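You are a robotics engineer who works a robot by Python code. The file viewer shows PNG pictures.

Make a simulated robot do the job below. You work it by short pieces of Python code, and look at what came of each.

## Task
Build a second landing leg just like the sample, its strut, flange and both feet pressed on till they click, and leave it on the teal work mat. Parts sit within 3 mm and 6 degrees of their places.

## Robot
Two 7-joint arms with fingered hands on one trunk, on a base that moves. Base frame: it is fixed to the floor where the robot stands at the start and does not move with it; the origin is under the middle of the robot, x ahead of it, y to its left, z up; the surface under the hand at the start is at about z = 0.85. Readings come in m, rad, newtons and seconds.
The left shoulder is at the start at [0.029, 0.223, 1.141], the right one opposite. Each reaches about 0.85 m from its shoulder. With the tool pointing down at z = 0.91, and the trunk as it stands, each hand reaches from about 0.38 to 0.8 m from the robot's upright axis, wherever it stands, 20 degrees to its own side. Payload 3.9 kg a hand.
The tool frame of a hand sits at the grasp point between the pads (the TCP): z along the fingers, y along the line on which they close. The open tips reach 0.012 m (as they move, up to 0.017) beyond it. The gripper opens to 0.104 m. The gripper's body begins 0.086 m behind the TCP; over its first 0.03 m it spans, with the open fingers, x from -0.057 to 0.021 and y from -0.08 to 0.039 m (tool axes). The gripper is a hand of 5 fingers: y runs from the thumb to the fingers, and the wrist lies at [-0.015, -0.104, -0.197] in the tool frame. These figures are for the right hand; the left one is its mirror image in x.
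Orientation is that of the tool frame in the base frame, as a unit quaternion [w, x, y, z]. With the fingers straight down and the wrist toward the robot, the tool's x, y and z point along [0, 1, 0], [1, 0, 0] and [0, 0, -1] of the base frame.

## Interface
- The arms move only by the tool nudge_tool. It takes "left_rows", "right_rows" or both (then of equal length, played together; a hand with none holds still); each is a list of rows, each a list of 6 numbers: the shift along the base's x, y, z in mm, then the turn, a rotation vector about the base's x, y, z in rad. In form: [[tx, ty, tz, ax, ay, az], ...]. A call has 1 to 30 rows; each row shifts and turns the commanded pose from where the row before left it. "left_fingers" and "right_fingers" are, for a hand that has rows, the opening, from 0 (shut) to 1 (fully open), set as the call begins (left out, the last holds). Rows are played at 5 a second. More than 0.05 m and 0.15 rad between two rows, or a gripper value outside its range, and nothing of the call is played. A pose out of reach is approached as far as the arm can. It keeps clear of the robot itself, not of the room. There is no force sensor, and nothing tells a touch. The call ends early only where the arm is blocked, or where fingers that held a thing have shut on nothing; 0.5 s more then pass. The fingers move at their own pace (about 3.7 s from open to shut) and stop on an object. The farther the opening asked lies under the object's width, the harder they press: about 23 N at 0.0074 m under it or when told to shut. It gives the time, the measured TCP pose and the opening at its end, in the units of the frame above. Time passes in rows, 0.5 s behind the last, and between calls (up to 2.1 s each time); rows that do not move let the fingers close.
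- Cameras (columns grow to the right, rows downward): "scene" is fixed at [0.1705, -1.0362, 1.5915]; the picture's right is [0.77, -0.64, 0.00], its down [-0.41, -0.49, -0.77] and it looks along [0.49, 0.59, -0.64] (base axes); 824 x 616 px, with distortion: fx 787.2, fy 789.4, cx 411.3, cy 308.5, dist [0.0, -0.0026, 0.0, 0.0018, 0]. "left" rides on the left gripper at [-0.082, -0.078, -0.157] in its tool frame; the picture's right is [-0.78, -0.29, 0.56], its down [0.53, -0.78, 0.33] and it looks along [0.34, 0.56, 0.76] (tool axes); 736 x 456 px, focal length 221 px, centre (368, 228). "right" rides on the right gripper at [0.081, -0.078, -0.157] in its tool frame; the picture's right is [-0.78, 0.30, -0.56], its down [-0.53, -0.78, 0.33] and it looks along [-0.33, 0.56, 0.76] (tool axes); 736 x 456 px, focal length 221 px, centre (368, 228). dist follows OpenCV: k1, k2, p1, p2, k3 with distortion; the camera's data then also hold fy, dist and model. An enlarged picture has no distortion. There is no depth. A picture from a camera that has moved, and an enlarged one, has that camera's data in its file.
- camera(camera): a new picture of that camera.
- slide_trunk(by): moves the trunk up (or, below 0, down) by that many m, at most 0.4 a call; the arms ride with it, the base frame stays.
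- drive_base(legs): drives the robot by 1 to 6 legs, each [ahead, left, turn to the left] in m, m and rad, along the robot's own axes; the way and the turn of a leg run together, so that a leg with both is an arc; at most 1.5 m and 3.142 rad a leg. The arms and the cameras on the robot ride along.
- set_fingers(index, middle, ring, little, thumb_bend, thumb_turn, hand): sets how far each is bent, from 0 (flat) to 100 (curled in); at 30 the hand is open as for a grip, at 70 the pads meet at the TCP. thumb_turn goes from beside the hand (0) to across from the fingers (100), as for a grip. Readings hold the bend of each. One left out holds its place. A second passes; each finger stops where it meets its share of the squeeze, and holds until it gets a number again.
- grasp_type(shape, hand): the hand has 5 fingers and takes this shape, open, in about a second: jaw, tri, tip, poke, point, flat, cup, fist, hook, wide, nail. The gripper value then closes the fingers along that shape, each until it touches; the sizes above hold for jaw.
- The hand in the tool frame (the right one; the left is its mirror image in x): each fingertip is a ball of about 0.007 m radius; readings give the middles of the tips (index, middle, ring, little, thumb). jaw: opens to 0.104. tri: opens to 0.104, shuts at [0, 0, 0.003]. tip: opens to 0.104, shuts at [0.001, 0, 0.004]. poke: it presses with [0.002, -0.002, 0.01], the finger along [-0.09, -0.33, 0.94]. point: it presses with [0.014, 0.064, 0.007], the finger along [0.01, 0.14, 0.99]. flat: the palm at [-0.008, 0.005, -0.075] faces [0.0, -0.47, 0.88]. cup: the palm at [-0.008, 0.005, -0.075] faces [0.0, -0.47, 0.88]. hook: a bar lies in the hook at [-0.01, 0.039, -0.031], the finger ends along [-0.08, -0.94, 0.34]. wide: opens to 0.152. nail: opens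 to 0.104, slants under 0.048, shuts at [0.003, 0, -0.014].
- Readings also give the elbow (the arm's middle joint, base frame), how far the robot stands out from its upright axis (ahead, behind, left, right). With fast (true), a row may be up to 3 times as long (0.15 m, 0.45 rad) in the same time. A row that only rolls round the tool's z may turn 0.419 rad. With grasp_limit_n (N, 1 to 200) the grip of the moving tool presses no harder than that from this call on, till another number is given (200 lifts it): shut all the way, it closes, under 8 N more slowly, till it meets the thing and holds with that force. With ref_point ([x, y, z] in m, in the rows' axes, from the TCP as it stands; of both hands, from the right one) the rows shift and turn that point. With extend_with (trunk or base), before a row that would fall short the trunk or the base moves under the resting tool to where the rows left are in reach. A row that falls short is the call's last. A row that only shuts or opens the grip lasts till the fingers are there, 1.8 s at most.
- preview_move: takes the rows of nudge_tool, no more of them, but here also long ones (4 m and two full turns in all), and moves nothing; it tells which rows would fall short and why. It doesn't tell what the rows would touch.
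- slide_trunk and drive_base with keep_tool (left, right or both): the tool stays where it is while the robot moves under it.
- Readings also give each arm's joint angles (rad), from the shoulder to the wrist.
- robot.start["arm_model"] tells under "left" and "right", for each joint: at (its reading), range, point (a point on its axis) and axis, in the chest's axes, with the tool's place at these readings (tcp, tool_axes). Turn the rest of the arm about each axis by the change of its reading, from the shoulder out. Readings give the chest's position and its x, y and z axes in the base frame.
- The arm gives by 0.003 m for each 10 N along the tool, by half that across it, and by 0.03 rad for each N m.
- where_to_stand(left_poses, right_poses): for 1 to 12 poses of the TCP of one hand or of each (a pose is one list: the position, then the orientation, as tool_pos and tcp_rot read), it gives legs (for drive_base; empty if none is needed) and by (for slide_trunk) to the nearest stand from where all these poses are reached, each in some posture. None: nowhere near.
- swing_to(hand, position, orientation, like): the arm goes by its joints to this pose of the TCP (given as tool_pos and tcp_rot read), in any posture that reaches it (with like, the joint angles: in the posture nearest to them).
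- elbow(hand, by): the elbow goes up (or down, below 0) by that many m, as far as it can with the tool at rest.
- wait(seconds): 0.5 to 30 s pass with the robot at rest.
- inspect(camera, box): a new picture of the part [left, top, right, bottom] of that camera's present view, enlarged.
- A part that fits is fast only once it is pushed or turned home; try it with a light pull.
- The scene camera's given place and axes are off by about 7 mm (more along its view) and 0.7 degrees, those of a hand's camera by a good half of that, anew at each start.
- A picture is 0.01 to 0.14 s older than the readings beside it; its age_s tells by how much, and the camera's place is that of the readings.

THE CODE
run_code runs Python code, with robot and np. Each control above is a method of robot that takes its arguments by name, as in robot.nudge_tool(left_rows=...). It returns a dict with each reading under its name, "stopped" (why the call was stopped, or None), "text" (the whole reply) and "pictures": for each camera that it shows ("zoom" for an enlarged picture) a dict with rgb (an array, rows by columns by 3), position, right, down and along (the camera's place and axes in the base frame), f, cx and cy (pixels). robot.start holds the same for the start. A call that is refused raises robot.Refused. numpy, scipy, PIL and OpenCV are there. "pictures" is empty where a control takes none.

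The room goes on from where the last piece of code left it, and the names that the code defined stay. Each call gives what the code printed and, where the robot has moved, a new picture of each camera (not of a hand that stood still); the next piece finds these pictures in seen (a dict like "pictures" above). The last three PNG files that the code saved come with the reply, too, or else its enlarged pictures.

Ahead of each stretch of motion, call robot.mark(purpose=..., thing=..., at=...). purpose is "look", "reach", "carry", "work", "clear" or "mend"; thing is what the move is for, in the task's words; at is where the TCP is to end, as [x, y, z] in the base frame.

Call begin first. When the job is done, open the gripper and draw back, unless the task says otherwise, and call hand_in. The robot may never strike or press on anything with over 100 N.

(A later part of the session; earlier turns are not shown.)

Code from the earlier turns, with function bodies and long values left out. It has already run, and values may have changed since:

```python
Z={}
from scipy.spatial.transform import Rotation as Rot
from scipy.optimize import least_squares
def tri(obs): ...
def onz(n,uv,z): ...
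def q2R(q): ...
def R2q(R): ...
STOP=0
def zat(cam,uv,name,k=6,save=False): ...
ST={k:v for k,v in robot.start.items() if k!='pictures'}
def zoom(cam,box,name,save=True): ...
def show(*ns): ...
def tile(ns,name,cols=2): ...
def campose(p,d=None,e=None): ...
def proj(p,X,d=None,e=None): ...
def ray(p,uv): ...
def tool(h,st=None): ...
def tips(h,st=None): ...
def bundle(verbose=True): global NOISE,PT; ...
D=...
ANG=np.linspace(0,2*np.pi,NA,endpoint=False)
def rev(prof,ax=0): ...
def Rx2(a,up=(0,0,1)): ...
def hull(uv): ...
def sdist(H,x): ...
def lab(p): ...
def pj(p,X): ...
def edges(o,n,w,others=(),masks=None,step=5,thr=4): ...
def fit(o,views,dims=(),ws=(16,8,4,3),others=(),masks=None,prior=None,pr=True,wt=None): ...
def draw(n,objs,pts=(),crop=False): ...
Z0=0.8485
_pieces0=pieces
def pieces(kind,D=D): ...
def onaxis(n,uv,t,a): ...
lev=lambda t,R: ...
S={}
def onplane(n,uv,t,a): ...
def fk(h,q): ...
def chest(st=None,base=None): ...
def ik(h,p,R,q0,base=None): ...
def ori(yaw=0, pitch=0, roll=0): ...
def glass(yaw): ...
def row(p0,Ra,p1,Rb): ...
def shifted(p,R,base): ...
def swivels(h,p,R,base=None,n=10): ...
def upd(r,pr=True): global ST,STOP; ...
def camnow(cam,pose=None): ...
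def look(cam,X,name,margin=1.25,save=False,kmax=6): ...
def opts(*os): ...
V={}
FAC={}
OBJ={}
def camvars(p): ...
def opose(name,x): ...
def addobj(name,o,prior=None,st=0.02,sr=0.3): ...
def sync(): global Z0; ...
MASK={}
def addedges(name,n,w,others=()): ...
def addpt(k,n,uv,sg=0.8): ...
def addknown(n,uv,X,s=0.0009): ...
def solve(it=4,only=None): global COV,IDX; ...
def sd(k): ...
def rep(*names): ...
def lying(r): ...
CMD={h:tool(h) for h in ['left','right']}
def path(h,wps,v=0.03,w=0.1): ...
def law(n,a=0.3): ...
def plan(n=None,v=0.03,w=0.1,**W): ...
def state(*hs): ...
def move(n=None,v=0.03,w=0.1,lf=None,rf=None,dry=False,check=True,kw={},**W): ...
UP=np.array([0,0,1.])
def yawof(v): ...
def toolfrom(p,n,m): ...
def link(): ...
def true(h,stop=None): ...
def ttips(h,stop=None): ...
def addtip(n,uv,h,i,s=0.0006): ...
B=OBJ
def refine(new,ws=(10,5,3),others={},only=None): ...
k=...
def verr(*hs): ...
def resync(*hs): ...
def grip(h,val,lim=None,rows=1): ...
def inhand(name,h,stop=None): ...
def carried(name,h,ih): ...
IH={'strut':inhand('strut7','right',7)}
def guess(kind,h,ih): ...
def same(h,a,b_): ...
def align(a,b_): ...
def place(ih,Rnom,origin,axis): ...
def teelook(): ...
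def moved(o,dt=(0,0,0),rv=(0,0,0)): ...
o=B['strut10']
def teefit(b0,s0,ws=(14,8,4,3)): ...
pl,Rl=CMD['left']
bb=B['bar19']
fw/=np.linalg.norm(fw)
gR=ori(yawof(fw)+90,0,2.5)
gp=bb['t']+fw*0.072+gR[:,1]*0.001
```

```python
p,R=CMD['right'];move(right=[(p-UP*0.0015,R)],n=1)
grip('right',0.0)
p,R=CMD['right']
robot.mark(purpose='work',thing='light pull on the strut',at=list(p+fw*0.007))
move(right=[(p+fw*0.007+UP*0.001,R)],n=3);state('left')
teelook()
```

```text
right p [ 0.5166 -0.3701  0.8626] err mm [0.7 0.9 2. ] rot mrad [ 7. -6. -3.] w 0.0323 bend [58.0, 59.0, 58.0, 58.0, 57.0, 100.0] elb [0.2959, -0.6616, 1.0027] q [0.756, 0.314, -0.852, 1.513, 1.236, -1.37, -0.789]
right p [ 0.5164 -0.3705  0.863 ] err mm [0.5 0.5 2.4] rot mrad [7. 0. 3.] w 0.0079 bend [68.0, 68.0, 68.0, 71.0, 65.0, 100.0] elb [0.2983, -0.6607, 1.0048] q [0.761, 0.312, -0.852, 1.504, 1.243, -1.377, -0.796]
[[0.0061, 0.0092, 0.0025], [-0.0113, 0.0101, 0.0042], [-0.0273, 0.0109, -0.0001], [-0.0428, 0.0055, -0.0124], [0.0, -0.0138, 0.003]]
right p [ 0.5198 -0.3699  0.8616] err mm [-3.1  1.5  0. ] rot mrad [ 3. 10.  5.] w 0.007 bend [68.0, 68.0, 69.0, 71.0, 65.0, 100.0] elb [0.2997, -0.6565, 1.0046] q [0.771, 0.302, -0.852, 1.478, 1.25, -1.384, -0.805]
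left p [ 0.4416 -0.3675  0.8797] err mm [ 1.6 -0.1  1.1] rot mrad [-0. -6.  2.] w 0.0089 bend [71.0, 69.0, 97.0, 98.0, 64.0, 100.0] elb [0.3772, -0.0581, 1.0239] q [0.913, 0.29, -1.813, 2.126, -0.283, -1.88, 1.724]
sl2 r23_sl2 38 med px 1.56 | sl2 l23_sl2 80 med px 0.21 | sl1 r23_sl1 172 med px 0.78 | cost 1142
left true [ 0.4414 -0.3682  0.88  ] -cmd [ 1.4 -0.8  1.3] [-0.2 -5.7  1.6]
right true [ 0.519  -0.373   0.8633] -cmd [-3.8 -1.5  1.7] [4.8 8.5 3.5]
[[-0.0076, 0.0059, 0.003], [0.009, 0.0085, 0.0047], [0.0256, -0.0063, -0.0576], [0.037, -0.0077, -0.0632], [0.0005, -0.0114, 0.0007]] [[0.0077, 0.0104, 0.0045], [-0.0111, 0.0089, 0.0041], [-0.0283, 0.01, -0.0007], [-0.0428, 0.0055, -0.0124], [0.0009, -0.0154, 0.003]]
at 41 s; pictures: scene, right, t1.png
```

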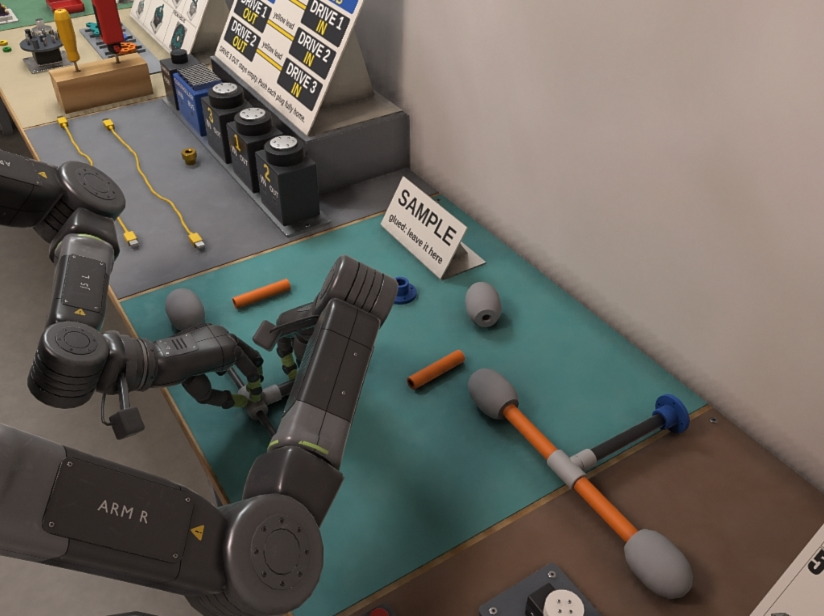

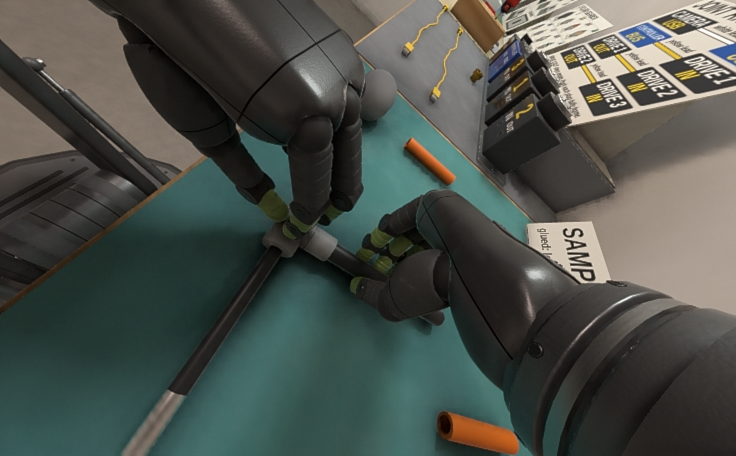

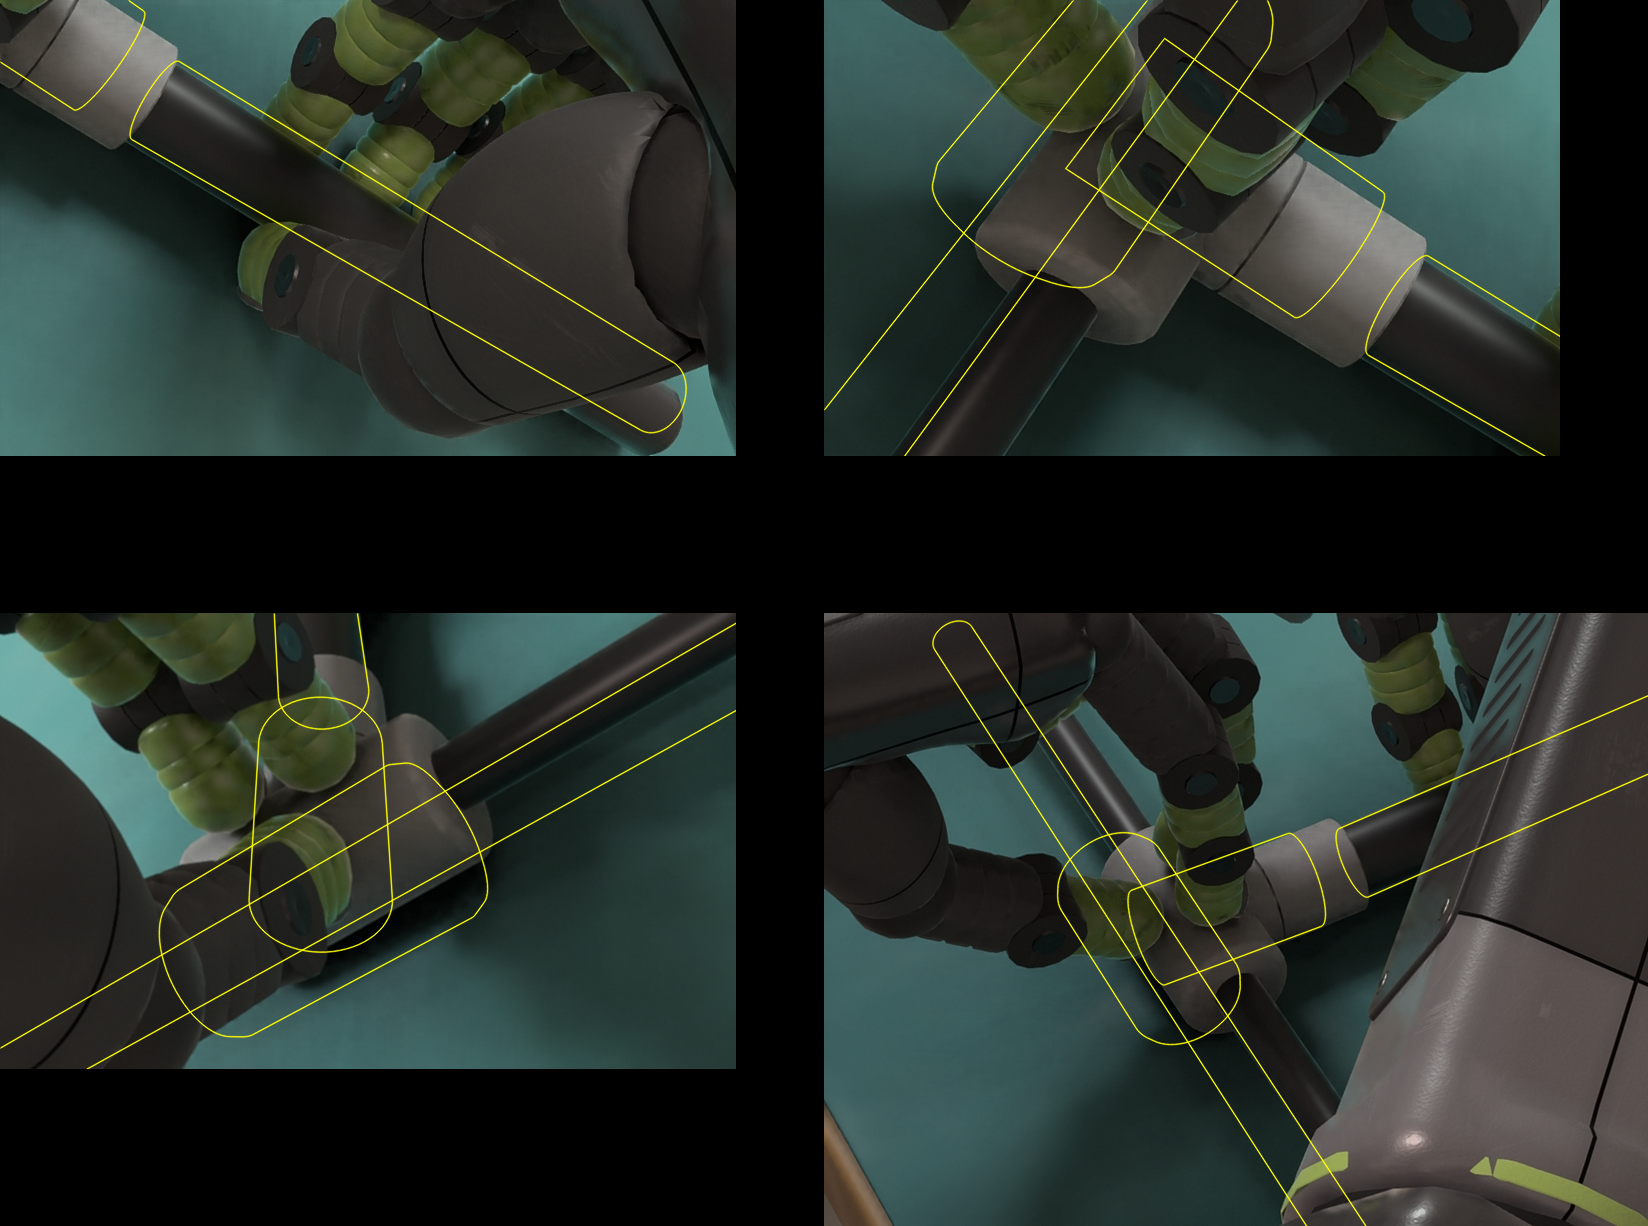

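```python
FAC.pop(('e','sl2','r23_sl2'));FAC.pop(('e','sl1','r23_sl1'));solve(2);refine({'sl2':['r23_sl2'],'sl1':['r23_sl1']},ws=(24,12,5,3));verr()
_pieces1=pieces
def xf(P,t,R=np.eye(3)): return P@R.T+t
RY=Rx2([0,1,0])
def pieces(kind,D=D):
    if not kind.startswith('T'): return _pieces1(kind,D)
    P=_pieces1('bar',D)+[xf(_pieces1('strut',D)[0],[0,D['sock_l'],0],RY)]
    if 'f' in kind: P+=[xf(q,[0,.171,0],Rx2([0,-1,0])) for q in _pieces1('flange',D)]
    return P
def addobj(name,o,prior=None,st=0.02,sr=0.3):
    o=dict(kind=o['kind'],t=np.array(o['t']),R=np.array(o['R']),E={},name=name);o['0']=(o['t'].copy(),o['R'].copy());OBJ[name]=o;V['o',name]=np.zeros(6)
    for k in [k for k in FAC if k[0] in('e','po') and k[1]==name]: del FAC[k]
    sg=np.array([st]*3+[sr if o['kind'][0] in 'bT' else 1e-3,sr,sr])
    FAC['p','o',name]=([('o',name)],lambda x:x/sg,0)
    if prior: FAC['po',name]=([('o',name),('z0',)],lambda x,z:np.array(prior(*opose(name,x),z[0])),0)
    return o
def opts(*os): return np.concatenate([P@o['R'].T+o['t'] for o in os for P in (pieces(o['kind']) if o['kind'][0]=='T' else _pieces0(o['kind']))])
pl,Rl=CMD['left'];p,R=CMD['right']
pw=np.array([0.45,-0.09,0.97])
robot.mark(purpose='clear',thing='tee of the cross bar',at=list(pw))
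move(left=[(pl+[-.003,.004,.02],Rl),(pl+[-.005,.07,.07],ori(-14,20)),(pw,ori(-65,5))],lf=0.3)
robot.mark(purpose='carry',thing='strut with the cross bar, to the flange',at=[0.74,-0.295,0.98])
move(right=[(p+[0.002,0,0.02],R)],n=4)
print(ST['right_fingertips'])
IH['T']=(np.array([.072,0,.003]),np.array([[0,-1,0],[-1,0,0],[0,0,-1.]]).T)
o=guess('T','right',IH['T']);k=str(STOP)
look('right',opts(guess('strut','right',IH['strut']),dict(o,kind='flange')),'r'+k+'_st',1.1);look('right',opts(o),'r'+k+'_T',1.05);look('left',opts(o),'l'+k+'_T',1.1);look('scene',o['t']+[0,.02,0],'s'+k+'_T')
look('right',opts(B['sl2']),'r'+k+'_sl2');look('right',opts(B['sl1']),'r'+k+'_sl1');look('left',opts(B['flange'],B['foot2']),'l'+k+'_fl')
link();solve(2);addobj('T'+k,o)
tile([draw(n,[B['T'+k],B['flange'],B['foot2']]) for n in ['r'+k+'_st','r'+k+'_T','l'+k+'_T','l'+k+'_fl']],'t1');print(k)
```

```text
sl2 r23_sl2 242 med px 0.39 | sl1 r23_sl1 173 med px 0.51 | cost 1087
left true [ 0.4415 -0.3682  0.88  ] -cmd [ 1.4 -0.8  1.4] [-0.2 -5.7  1.6]
right true [ 0.5203 -0.3712  0.8624] -cmd [-2.5  0.2  0.8] [3.6 8.  6.1]
PREVIEW 17 left hand would fall short: row 6, 7, 8, 9, 10, 11, 12, 13, 14, 15 (row 6: joint 4 at its end (1 is at the shoulder); short by 0.005 m and 0.017 rad; another posture of the arm reaches the last pose; with extend_with the robot looks for a place from which the rows are in reach)
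left fingertips at the last pose, as now bent (base frame): [[0.445, -0.099, 0.967], [0.461, -0.094, 0.966], [0.468, -0.07, 1.027], [0.478, -0.062, 1.033], [0.445, -0.081, 0.968]]
Traceback (most recent call last):
  File "code43", line 22, in <module>
    move(left=[(pl+[-.003,.004,.02],Rl),(pl+[-.005,.07,.07],ori(-14,20)),(pw,ori(-65,5))],lf=0.3)
    ~~~~^^^^^^^^^^^^^^^^^^^^^^^^^^^^^^^^^^^^^^^^^^^^^^^^^^^^^^^^^^^^^^^^^^^^^^^^^^^^^^^^^^^^^^^^^
  File "code22", line 29, in move
    raise RuntimeError('not in reach')
RuntimeError: not in reach
at 41 s; pictures: scene
```

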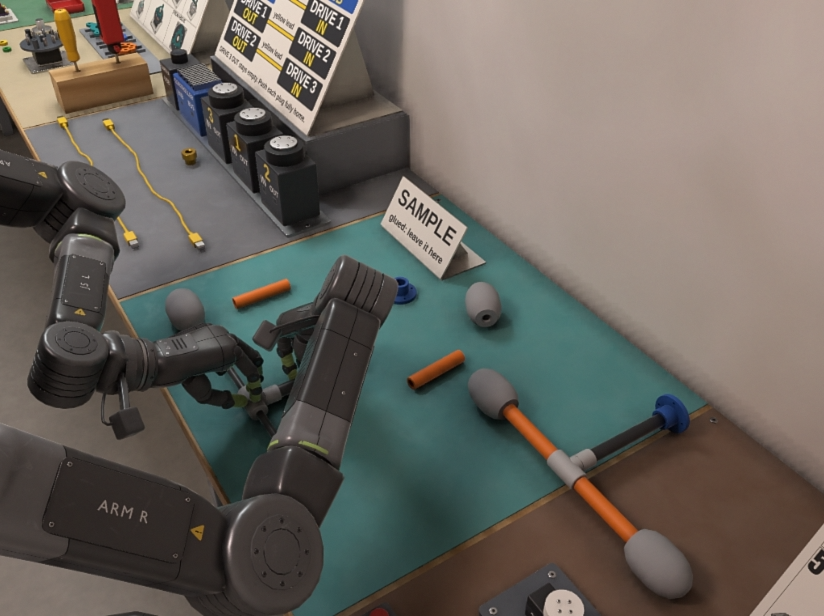

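```python
pw=np.array([0.53,-0.08,0.935])
robot.mark(purpose='clear',thing='tee of the cross bar',at=list(pw))
move(left=[(pl+[-.001,.005,.02],ori(-6,24)),(pl+[.025,.10,.052],ori(-22,12)),(pw,ori(-75,0))],lf=0.3)
robot.mark(purpose='carry',thing='strut with the cross bar, to the flange',at=[0.74,-0.295,0.98])
move(right=[(p+[0.002,0,0.02],R)],n=4)
print(ST['right_fingertips'])
IH['T']=(np.array([.072,0,.003]),np.array([[0,-1,0],[-1,0,0],[0,0,-1.]]).T)
o=guess('T','right',IH['T']);k=str(STOP)
look('right',opts(guess('strut','right',IH['strut']),dict(o,kind='flange')),'r'+k+'_st',1.1);look('right',opts(o),'r'+k+'_T',1.05);look('left',opts(o),'l'+k+'_T',1.1);look('scene',o['t']+[0,.02,0],'s'+k+'_T')
look('right',opts(B['sl2']),'r'+k+'_sl2');look('right',opts(B['sl1']),'r'+k+'_sl1');look('left',opts(B['flange'],B['foot2']),'l'+k+'_fl')
link();solve(2);addobj('T'+k,o)
tile([draw(n,[B['T'+k],B['flange'],B['foot2']]) for n in ['r'+k+'_st','r'+k+'_T','l'+k+'_T','l'+k+'_fl']],'t1');print(k)
```

```text
left p [ 0.5297 -0.0812  0.935 ] err mm [-0.3 -1.2  0. ] rot mrad [ 0. -2. -3.] w 0.0307 bend [58.0, 58.0, 95.0, 96.0, 58.0, 100.0] elb [0.2724, 0.1848, 1.2105] q [1.511, 1.255, -1.772, 1.803, 1.997, -0.846, -0.909]
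right p [ 0.5254 -0.3717  0.8823] err mm [ 0.5 -0.3  0.7] rot mrad [5. 2. 1.] w 0.0068 bend [68.0, 69.0, 70.0, 71.0, 65.0, 100.0] elb [0.3091, -0.6569, 1.0102] q [0.801, 0.307, -0.836, 1.503, 1.264, -1.414, -0.773]
[[0.0072, 0.0093, 0.0041], [-0.0105, 0.0089, 0.0036], [-0.0274, 0.0082, 0.0006], [-0.0428, 0.0055, -0.0124], [0.0009, -0.0154, 0.003]]
25
at 48 s; pictures: scene, right, left, t1.png
```

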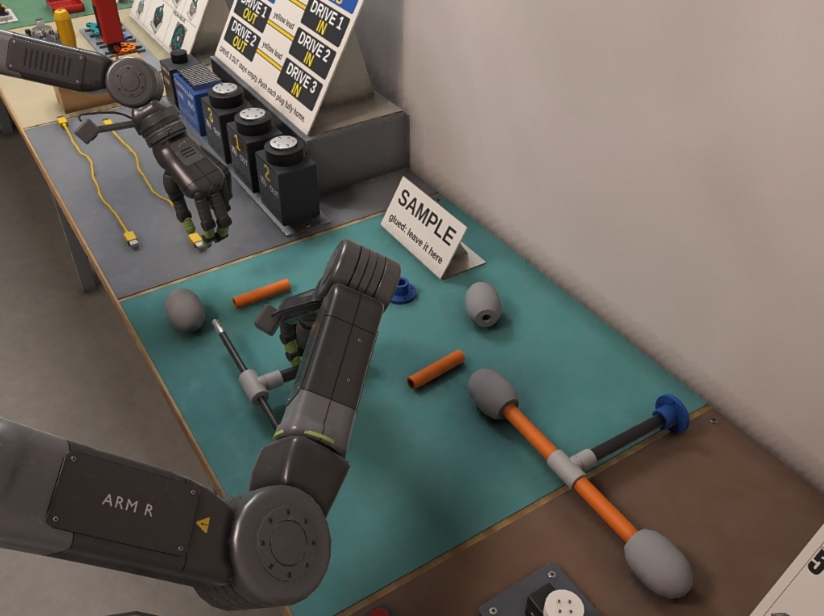

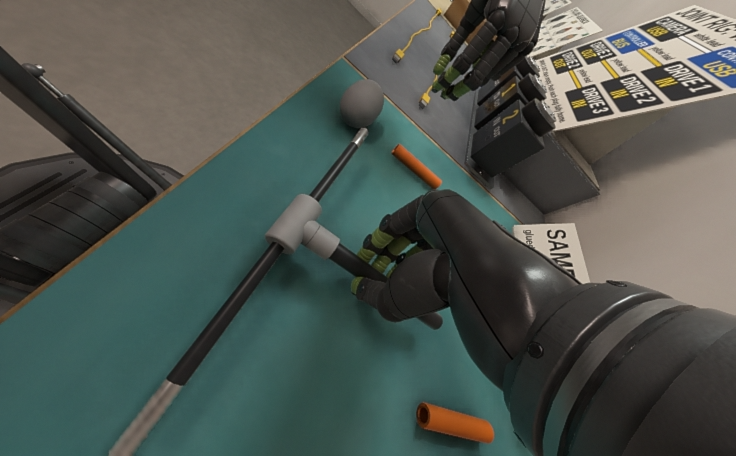

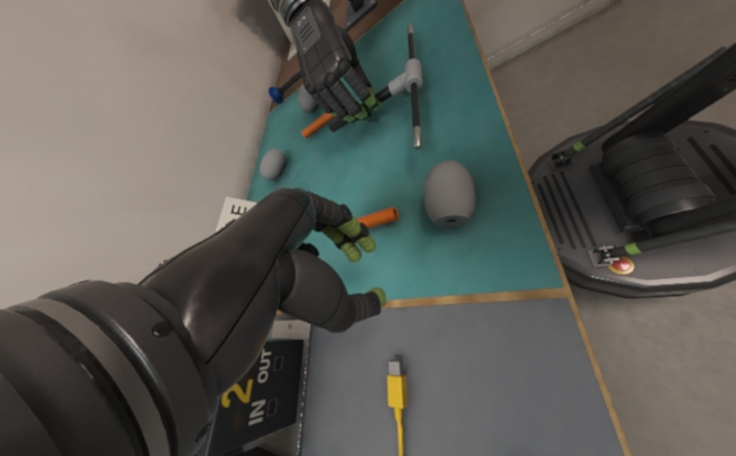

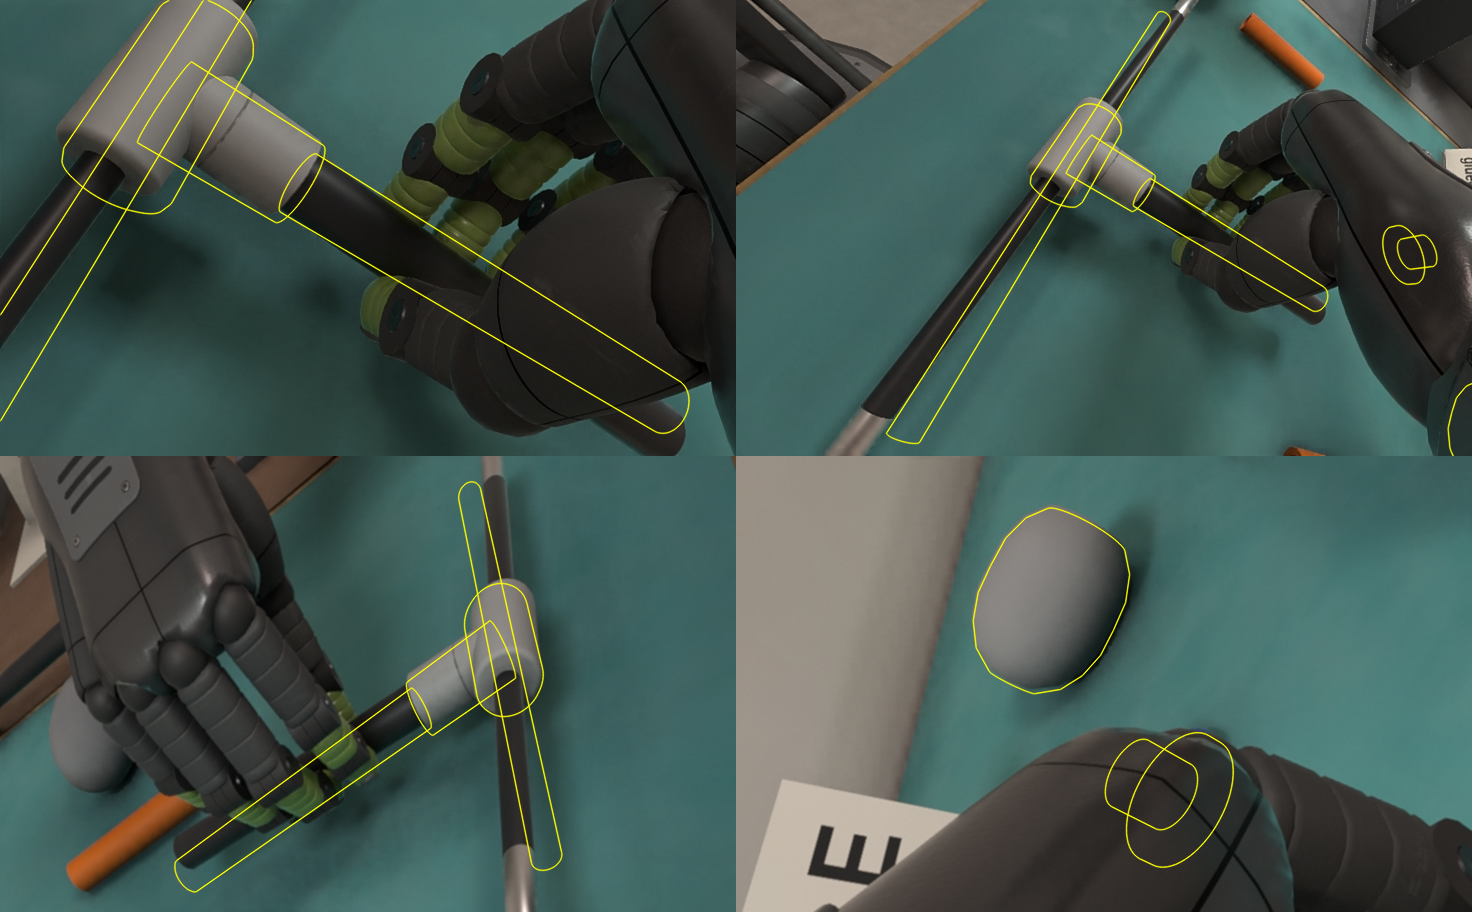

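```python
def initfit(o,obs,sp=0.02,sr=0.2):
    def f(x):
        R=Rot.from_rotvec(x[3:]).as_matrix()@o['R']
        return np.concatenate([(pj(Z[n],o['t']+x[:3]+R@np.array(P))[0]-uv)/2 for P,n,uv in obs]+[x[:3]/sp,x[3:]/sr])
    s=least_squares(f,np.zeros(6));print('init res',np.abs(s.fun[:-6]).max()*2);return moved(o,s.x[:3],s.x[3:])
HM=[[(418,205),(432,186),(455,186),(590,282),(736,310),(736,456),(512,456),(505,392),(455,320),(418,232)],[(380,300),(390,272),(415,250),(450,250),(452,312),(405,324),(385,318)],[(349,280),(360,274),(392,280),(392,312),(362,303),(349,295)]]
def hmask(n):
    p=Z[n];k=p['f']/221.3;out=[]
    for poly in HM:
        q=np.array(poly,float)
        if p['cam']=='left': q[:,0]=732-q[:,0]
        out.append(np.c_[(q[:,0]-368)*k+p['cx'],(q[:,1]-228)*k+p['cy']])
    return out
o=initfit(B['T25'],[((-.11,0,0),'l25_T',(519,392)),((.11,0,0),'l25_T',(492,24)),((.11,0,0),'r25_T',(140,412)),((-.11,0,0),'r25_T',(443,14)),((0,.1657,0),'r25_st',(665,432)),((0,.1657,0),'l25_T',(185,396))])
addobj('T25',o)
MASK['r25_st']=hmask('r25_st');MASK['r25_T']=hmask('r25_T');MASK['l25_T']=[[(190,340),(330,225),(385,310),(300,385),(240,385)]]
refine({'T25':['r25_st','r25_T','l25_T'],'foot2':['l25_fl'],'sl2':['r25_sl2'],'sl1':['r25_sl1']},ws=(14,8,4,3))
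IH['T']=inhand('T25','right');print(IH['T'],IH['T'][0]+IH['T'][1][:,1]*.072);verr()
tile([draw(n,[B['T25']]) for n in ['r25_st','l25_T']],'t1')
```

```text
init res 3.426206577307539
T25 r25_st 252 med px 0.38 | T25 r25_T 264 med px 0.31 | T25 l25_T 213 med px 0.29 | foot2 l25_fl 101 med px 0.26 | sl2 r25_sl2 231 med px 0.32 | sl1 r25_sl1 166 med px 0.39 | cost 1155
(array([0.0735, 0.0029, 0.002 ]), array([[ 0.0746, -0.9971,  0.0147],
       [-0.9961, -0.0752, -0.0468],
       [ 0.0478, -0.0111, -0.9988]])) [ 0.0017 -0.0025  0.0012]
left true [ 0.5294 -0.0814  0.9348] -cmd [-0.6 -1.4 -0.2] [ 2.  -0.1 -3.8]
right true [ 0.5257 -0.3716  0.882 ] -cmd [ 0.9 -0.2  0.4] [3.6 3.6 1.4]
at 48 s; pictures: t1.png
```

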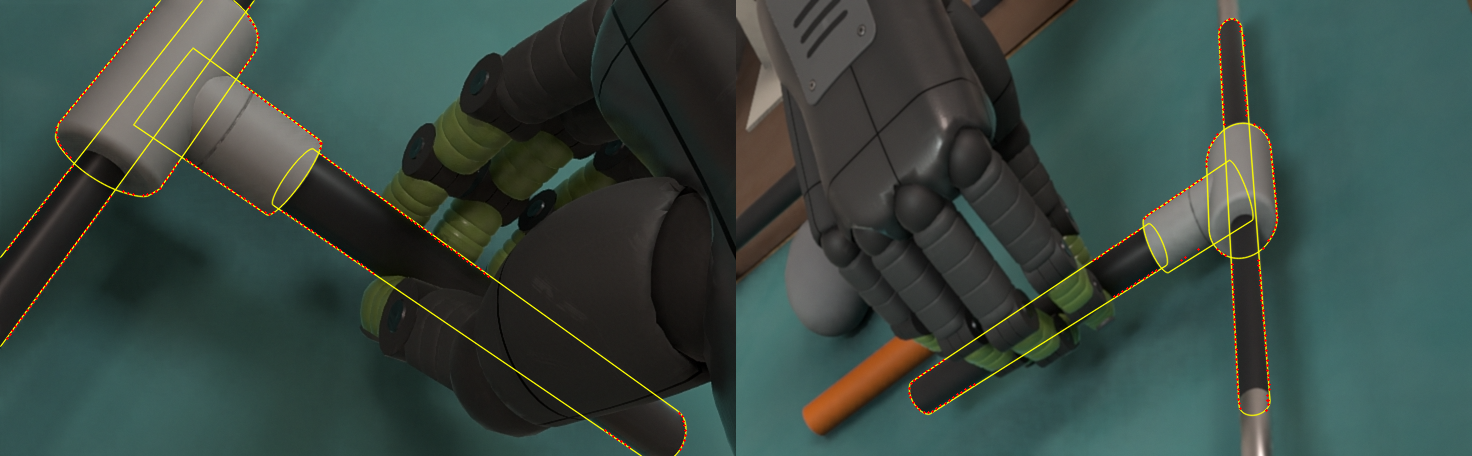

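```python
from scipy.spatial import cKDTree
def seg(a,b_,r,n=8): return np.c_[np.linspace(a,b_,n),np.full(n,r)]
def handsph(h,openy=0.025):
    S_=[seg([-.015,-.104,-.197],[-.015,-.104,-.197],.05,1),seg([-.015,-.09,-.178],[-.015,-.04,-.115],.036,5),seg([.081,-.078,-.157],[.09,-.092,-.175],.026,2),seg([.09,-.1,-.185],[0,-.075,-.16],.01,5)]
    for x in (.008,-.012,-.03,-.044):
        S_+=[seg([x,-.03,-.11],[x,.02,-.075],.016,4),seg([x,.02,-.075],[x,openy+.016,-.03],.011,4),seg([x,openy+.016,-.03],[x,openy,.004 if x>-.04 else -.012],.009,4)]
    S_+=[seg([0,-.035,-.09],[0,-.04,-.055],.018,3),seg([0,-.04,-.055],[0,-openy-.012,-.02],.012,4),seg([0,-openy-.012,-.02],[0,-openy,.003],.0095,3)]
    S_=np.concatenate(S_)
    if h=='left': S_[:,0]*=-1
    return S_
def objsph(kind):
    if kind[0]=='T':
        S_=[seg([-.137,0,0],[.137,0,0],.005,25),seg([-.015,0,0],[.015,0,0],.012,3),seg([0,0,0],[0,.158,0],.008,16)]
        if 'f' in kind: S_.append(np.c_[.022*np.cos(ANG[::4]),np.full(16,.168),.022*np.sin(ANG[::4]),np.full(16,.003)])
        return np.concatenate(S_)
    if kind=='sleeve': return seg([-.036,0,0],[.036,0,0],.009,9)
    if kind=='foot': return seg([.02,0,0],[.045,0,0],.025,4)
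    if kind=='flange': return np.r_[seg([.011,0,0],[.011,0,0],.0135,1),np.c_[np.full(16,.003),.022*np.cos(ANG[::4]),.022*np.sin(ANG[::4]),np.full(16,.003)]]
def xs(S_,t,R): return np.c_[S_[:,:3]@R.T+t,S_[:,3]]
def osph(o): return xs(objsph(o['kind']),o['t'],o['R'])
OBST={'sign':np.concatenate([seg(PT['sBL']*(1-a)+PT['sTL']*a,PT['sBR']*(1-a)+PT['sTR']*a,.004,20) for a in np.linspace(0,1,10)]+[seg(PT['sBR'],PT['sBR']+[.075,-.007,0],.004)]),
      'sample':np.concatenate([osph(S['fA']),osph(S['fB']),osph(dict(S['bar'],kind='Tf'))]),
      'wall':np.concatenate([seg([.975,-.11,z],[.916,-.72,z],.005,40) for z in np.arange(.86,1.2,.02)]),
      'rig':np.concatenate([seg([.72,-.0,z],[.74,.25,z],.045,10) for z in (.88,.93)])}
for k in ['sl1','sl2','foot1','foot2','flange']: OBST[k]=osph(B[k])
def clear(W,held={},skip=(),openy={}):
    Fs={h:path(h,x)[0] for h,x in W.items()};best={}
    for s in np.linspace(0,1,41):
        bod={}
        for h in ['left','right']:
            p,R=Fs[h](s) if h in Fs else CMD[h];bod[h]=xs(handsph(h,openy.get(h,.025)),p,R)
            if h in held: k,ih=held[h];bod[h+'_load']=xs(objsph(k),p+R@ih[0],R@ih[1])
        for a,A in bod.items():
            if a.split('_')[0] not in Fs: continue
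            ds={'mat':(A[:,2]-A[:,3]).min()-Z0}
            for c,C in list(OBST.items())+[(c,C) for c,C in bod.items() if c.split('_')[0]!=a.split('_')[0]]:
                if c not in skip: ds[c]=(np.linalg.norm(A[:,None,:3]-C[None,:,:3],axis=2)-A[:,3:]-C[:,3]).min()
            for c,d in ds.items():
                if d<best.get((a,c),(9,))[0]: best[a,c]=(d,s)
    print('; '.join('%s-%s %.0f@%.2f'%(a,c,d*1000,s) for (a,c),(d,s) in sorted(best.items(),key=lambda x:x[1]) if d<0.045))
resync()
f=B['flange'];ha=np.mean([yawof(PT[k]-f['t'])%90 for k in ['fl_h0','fl_h1','fl_h2']]);print(ha,f['t'])
def Tpose(t,Rt,ih): R=Rt@ih[1].T;return np.array(t)-R@ih[0],R
xb=np.array([np.cos(np.radians(ha+90)),np.sin(np.radians(ha+90)),0]);RTup=np.stack([xb,-UP,np.cross(xb,-UP)],1)
p1,R1=Tpose(f['t']+UP*(D['fl_h']+0.010+.1657),RTup,IH['T']);print(p1,R1)
p0,Ra=CMD['right']
def rmix(Ra,Rb,s): return Rot.from_rotvec(Rot.from_matrix(Rb@Ra.T).as_rotvec()*s).as_matrix()@Ra
W={'right':[(p0+[.025,0,.065],rmix(Ra,R1,.12)),(p0*.5+p1*.5+[0,-.02,.075],rmix(Ra,R1,.62)),(p1+[-.012,-.004,.018],R1),(p1,R1)]}
clear(W,{'right':('T',IH['T'])});move(dry=True,**W)
fpath=path('right',W['right'])[0];q=np.array(ST['right_joint angles'])
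for s in np.linspace(0,1,11):
    p,R=fpath(s);q,e,el=ik('right',p,R,q);A=xs(objsph('T'),p+R@IH['T'][0],R@IH['T'][1]);print(round(s,1),q.round(2),round(e,1),el.round(3),(A[:,2]-A[:,3]).min().round(3))
```

```text
74.80739824598689 [ 0.7384 -0.2951  0.8506]
[ 0.7407 -0.2968  0.9762] [[-0.0759  0.9735  0.2156]
 [ 0.0054 -0.2158  0.9764]
 [ 0.9971  0.0752  0.0111]]
right_load-flange 9@1.00; right-mat 17@0.00; right_load-mat 19@0.00; right_load-foot1 31@0.00; right-sl2 40@1.00
PREVIEW 26 every row is in reach
right fingertips at the last pose, as now bent (base frame): [[0.75, -0.295, 0.985], [0.751, -0.295, 0.967], [0.75, -0.299, 0.95], [0.747, -0.31, 0.934], [0.726, -0.29, 0.977]]
0.0 [ 0.8   0.31 -0.83  1.5   1.27 -1.41 -0.78] 0.0 [ 0.308 -0.656  1.012] 0.87
0.1 [ 0.85  0.3  -0.74  1.47  1.37 -1.44 -0.68] 0.0 [ 0.32  -0.656  1.025] 0.913
0.2 [ 0.85  0.29 -0.66  1.4   1.45 -1.42 -0.61] 0.0 [ 0.322 -0.654  1.026] 0.928
0.3 [ 0.83  0.28 -0.57  1.35  1.51 -1.36 -0.53] 0.0 [ 0.319 -0.65   1.021] 0.934
0.4 [ 0.79  0.26 -0.5   1.31  1.56 -1.28 -0.43] 0.0 [ 0.313 -0.645  1.012] 0.936
0.5 [ 0.74  0.23 -0.43  1.29  1.59 -1.18 -0.33] 0.0 [ 0.304 -0.636  0.999] 0.933
0.6 [ 0.69  0.19 -0.38  1.26  1.61 -1.06 -0.24] 0.0 [ 0.295 -0.623  0.986] 0.927
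0.7 [ 0.62  0.12 -0.33  1.25  1.6  -0.91 -0.13] 0.0 [ 0.283 -0.602  0.97 ] 0.918
0.8 [ 0.56  0.03 -0.29  1.24  1.57 -0.72  0.  ] 0.0 [ 0.27  -0.571  0.957] 0.911
0.9 [ 0.56 -0.07 -0.27  1.16  1.55 -0.57  0.07] 0.0 [ 0.272 -0.539  0.957] 0.906
1.0 [ 0.66 -0.18 -0.15  0.88  1.68 -0.58 -0.19] 0.0 [ 0.299 -0.508  0.981] 0.884
at 48 s; pictures: scene
```

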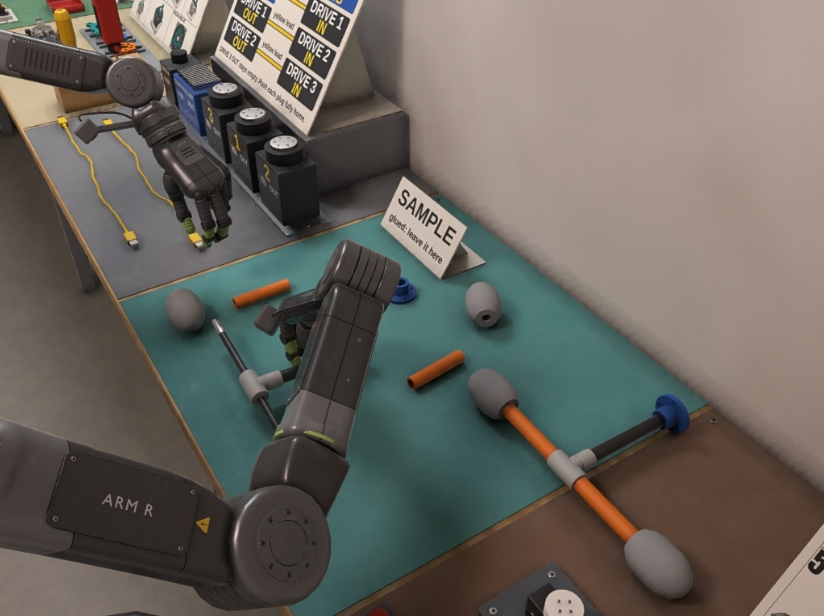

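```python
robot.mark(purpose='carry',thing='strut with the cross bar, to the flange',at=list(p1))
move(**W);print(ST['right_fingertips'])
def fllook():
    o=guess('T','right',IH['T']);k=str(STOP)
    look('right',xf(np.array([[-.03,-.015,0],[.03,-.015,0],[0,.19,0],[.02,.19,.02],[-.02,.19,-.02]]),o['t'],o['R']),'r'+k+'_st',1.1);look('right',opts(o),'r'+k+'_T',1.05);look('left',opts(o),'l'+k+'_T',1.1);look('scene',opts(o),'s'+k+'_T',1.1)
    look('right',opts(B['flange']),'r'+k+'_fl')
    link();solve(2);addobj('T'+k,carried('T25','right',IH['T']))
    for n in ['r%s_st','r%s_T','l%s_T','r%s_fl']: MASK[n%k]=hmask(n%k)
    return k
k=fllook();tile([draw(n,[B['T'+k],B['flange']],PT.values()) for n in ['r'+k+'_fl','r'+k+'_T','l'+k+'_T','s'+k+'_T']],'t1');print(k)
```

```text
right p [ 0.7407 -0.2965  0.9768] err mm [-0.   0.3  0.6] rot mrad [-9.  1. -7.] w 0.0053 bend [69.0, 68.0, 70.0, 71.0, 65.0, 100.0] elb [0.3026, -0.5367, 0.9862] q [0.684, -0.077, -0.387, 0.892, 1.911, -0.456, -0.213]
[[0.0073, 0.0092, 0.0025], [-0.0105, 0.0089, 0.0036], [-0.0274, 0.0083, -0.0011], [-0.0428, 0.0055, -0.0124], [0.0009, -0.0154, 0.003]]
26
at 53 s; pictures: scene, right, t1.png
```

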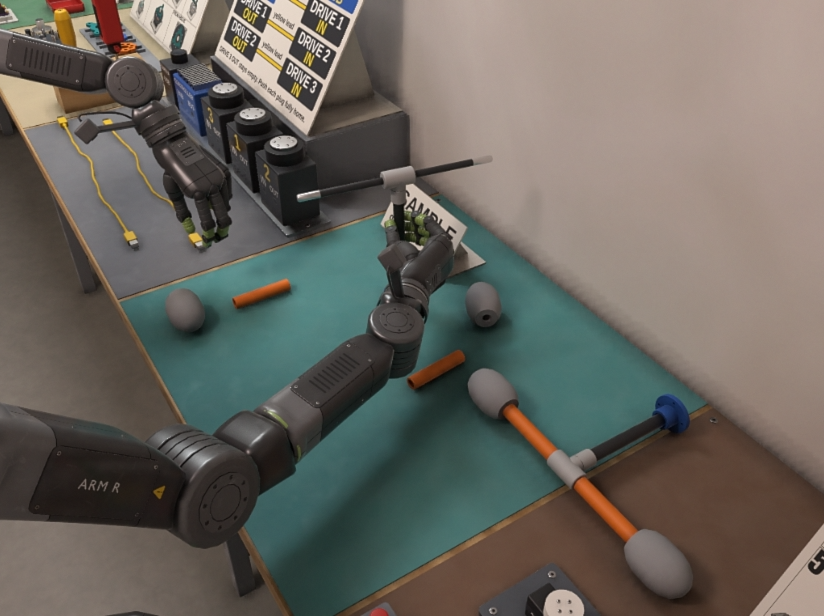

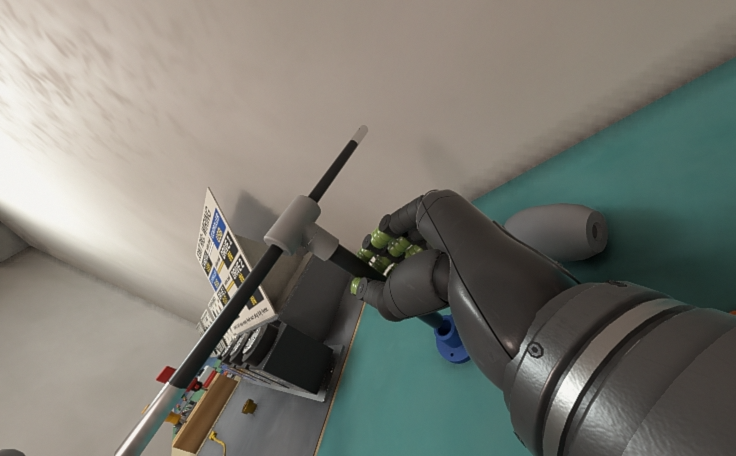

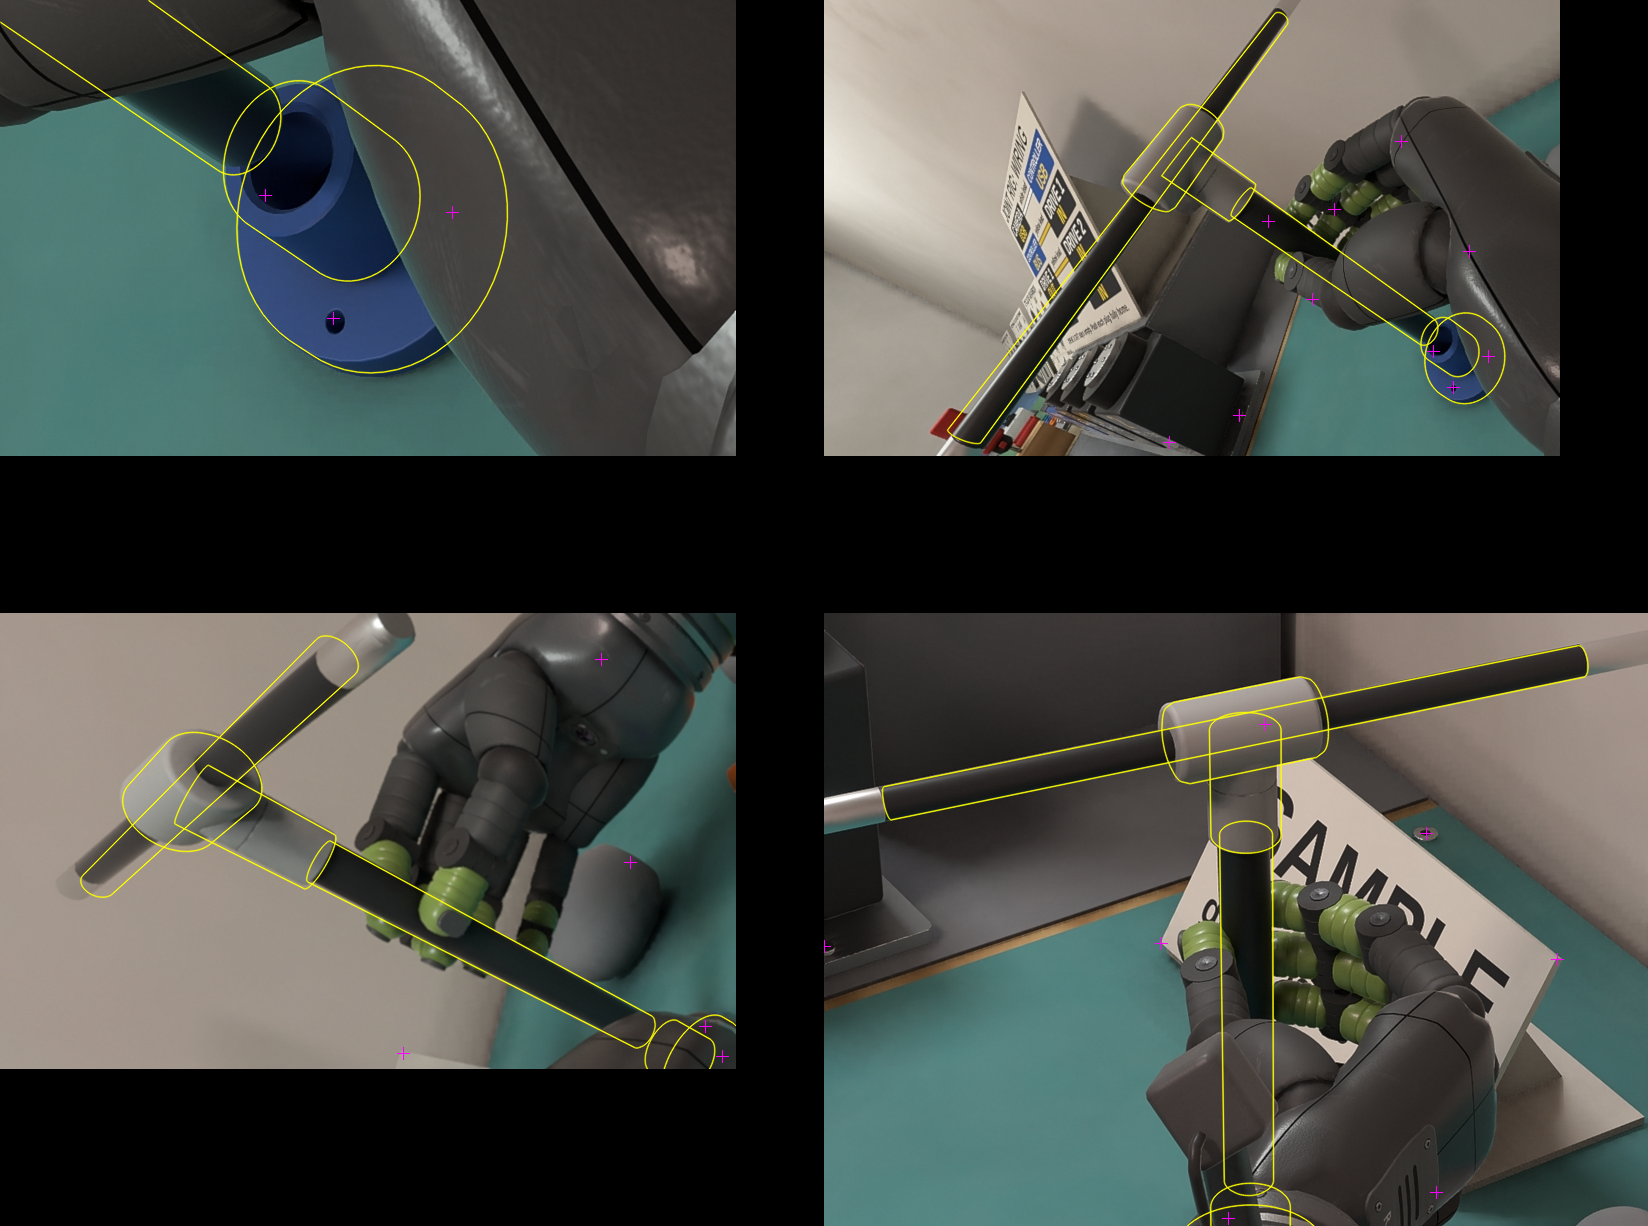

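```python
same('left',25,26)
MASK['l26_T']+=[(350,225,505,370)];MASK['s26_T']=[(300,300,700,613),(452,150,700,320)]
MASK['r26_fl']+=[[(318,0),(736,0),(736,456),(530,456),(390,250)]]
addpt('fl_h1','r26_fl',np.array([335,321.5]));look('right',opts(B['foot2']),'r26_f2');MASK['r26_f2']=hmask('r26_f2')
look('left',opts(B['foot1']),'l26_f1')
refine({'T26':['r26_st','r26_T','l26_T','s26_T','r26_fl'],'flange':['r26_fl'],'foot2':['r26_f2'],'foot1':['l26_f1']},ws=(10,6,4,3),others={'flange':['T26']})
def flrep(k):
    T=B['T'+k];f=B['flange'];ih=inhand('T'+k,'right');print(ih[0],ih[1][:,1],ih[0]+ih[1][:,1]*.072);verr('right')
    print('end rel flange mm',(T['t']+T['R'][:,1]*.1657-f['t'])*1000,'axis',T['R'][:,1],'bar yaw',yawof(T['R'][:,0])%90);return ih
IH['T']=flrep('26');rep('flange')
tile([draw(n,[B['T26'],B['flange']]) for n in ['r26_fl','l26_T']],'t1')
```

```text
T26 r26_st 271 med px 0.43 | T26 r26_T 281 med px 0.5 | T26 l26_T 220 med px 0.47 | T26 s26_T 312 med px 0.33 | T26 r26_fl 43 med px 0.68 | flange r26_fl 80 med px 0.12 | foot2 r26_f2 142 med px 0.4 | foot1 l26_f1 197 med px 0.37 | cost 1265
[0.0736 0.0012 0.002 ] [-0.9983 -0.0577 -0.0115] [ 0.0017 -0.0029  0.0012]
right true [ 0.7402 -0.2963  0.9771] -cmd [-0.5  0.4  0.8] [-9.3  1.8 -5.3]
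end rel flange mm [ 0.643  -0.704  34.2716] axis [ 0.0152 -0.0135 -0.9998] bar yaw 72.71402447018505
flange t [ 0.7382 -0.2951  0.8506] ax [ 0.0011 -0.0003  1.    ]  sd [0.2 0.2 0.2 1.  1.6 1.6]
at 53 s; pictures: t1.png
```

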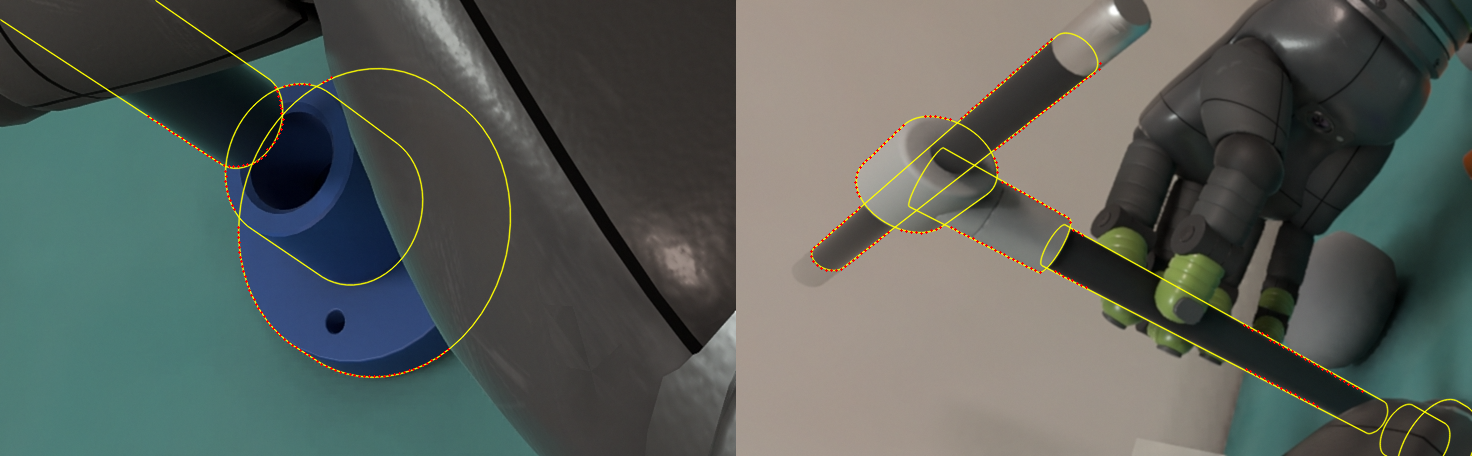

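```python
resync('right');f=B['flange']
def flpose(hgt): return Tpose(f['t']+UP*(hgt+.1657),RTup,IH['T'])
robot.mark(purpose='work',thing='strut pressed into the flange till it clicks',at=list(flpose(.0053)[0]))
move(right=[flpose(.026),flpose(.008)],n=8);print(ST['right_fingertips'])
def flfit(k,fl=True):
    same('left',25,int(k))
    MASK['l%s_T'%k]+=[(345,215,510,375)];MASK['s%s_T'%k]=[(300,300,700,613),(452,150,700,320)]
    look('right',opts(B['foot2']),'r%s_f2'%k);MASK['r%s_f2'%k]=hmask('r%s_f2'%k)
    addobj('fl'+k,B['flange'],st=.004,sr=.02)
    refine({'T'+k:[n%k for n in ['r%s_st','r%s_T','l%s_T','s%s_T','r%s_fl']],'fl'+k:['r%s_fl'%k],'foot2':['r%s_f2'%k]},ws=(10,6,4,3),others={'fl'+k:['T'+k],'T'+k:['fl'+k]})
    ih=flrep(k);rep('fl'+k);tile([draw(n%k,[B['T'+k],B['fl'+k]]) for n in ['r%s_fl','l%s_T']],'t1');return ih
k=fllook();ih=flfit(k)
```

```text
right p [ 0.7404 -0.2964  0.9504] err mm [-0.6  0.4 -0.3] rot mrad [ 2. -2.  0.] w 0.0053 bend [69.0, 68.0, 70.0, 71.0, 65.0, 100.0] elb [0.3128, -0.5492, 0.9947] q [0.747, -0.049, -0.513, 0.721, 2.283, -0.504, -0.471]
[[0.0073, 0.0092, 0.0025], [-0.0105, 0.0082, 0.004], [-0.0274, 0.0083, -0.0011], [-0.0428, 0.0055, -0.0124], [0.0009, -0.0154, 0.003]]
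T27 r27_st 253 med px 0.43 | T27 r27_T 260 med px 0.55 | T27 l27_T 200 med px 0.39 | T27 s27_T 304 med px 0.38 | fl27 r27_fl 81 med px 0.12 | foot2 r27_f2 181 med px 0.46 | cost 1342
[0.0737 0.0015 0.0019] [-0.9981 -0.0617 -0.0082] [ 0.0018 -0.0029  0.0013]
right true [ 0.7405 -0.2965  0.9503] -cmd [-0.5  0.3 -0.5] [ 2.5 -3.1  1.4]
end rel flange mm [-0.4668  0.9837  7.6322] axis [-0.0002  0.0064 -1.    ] bar yaw 74.81702090526218
fl27 t [ 0.7373 -0.2945  0.8504] ax [ 0.002  -0.0051  1.    ]  sd [0.7 1.3 1.4 1.  7.4 6.6]
at 55 s; pictures: scene, right, t1.png
```

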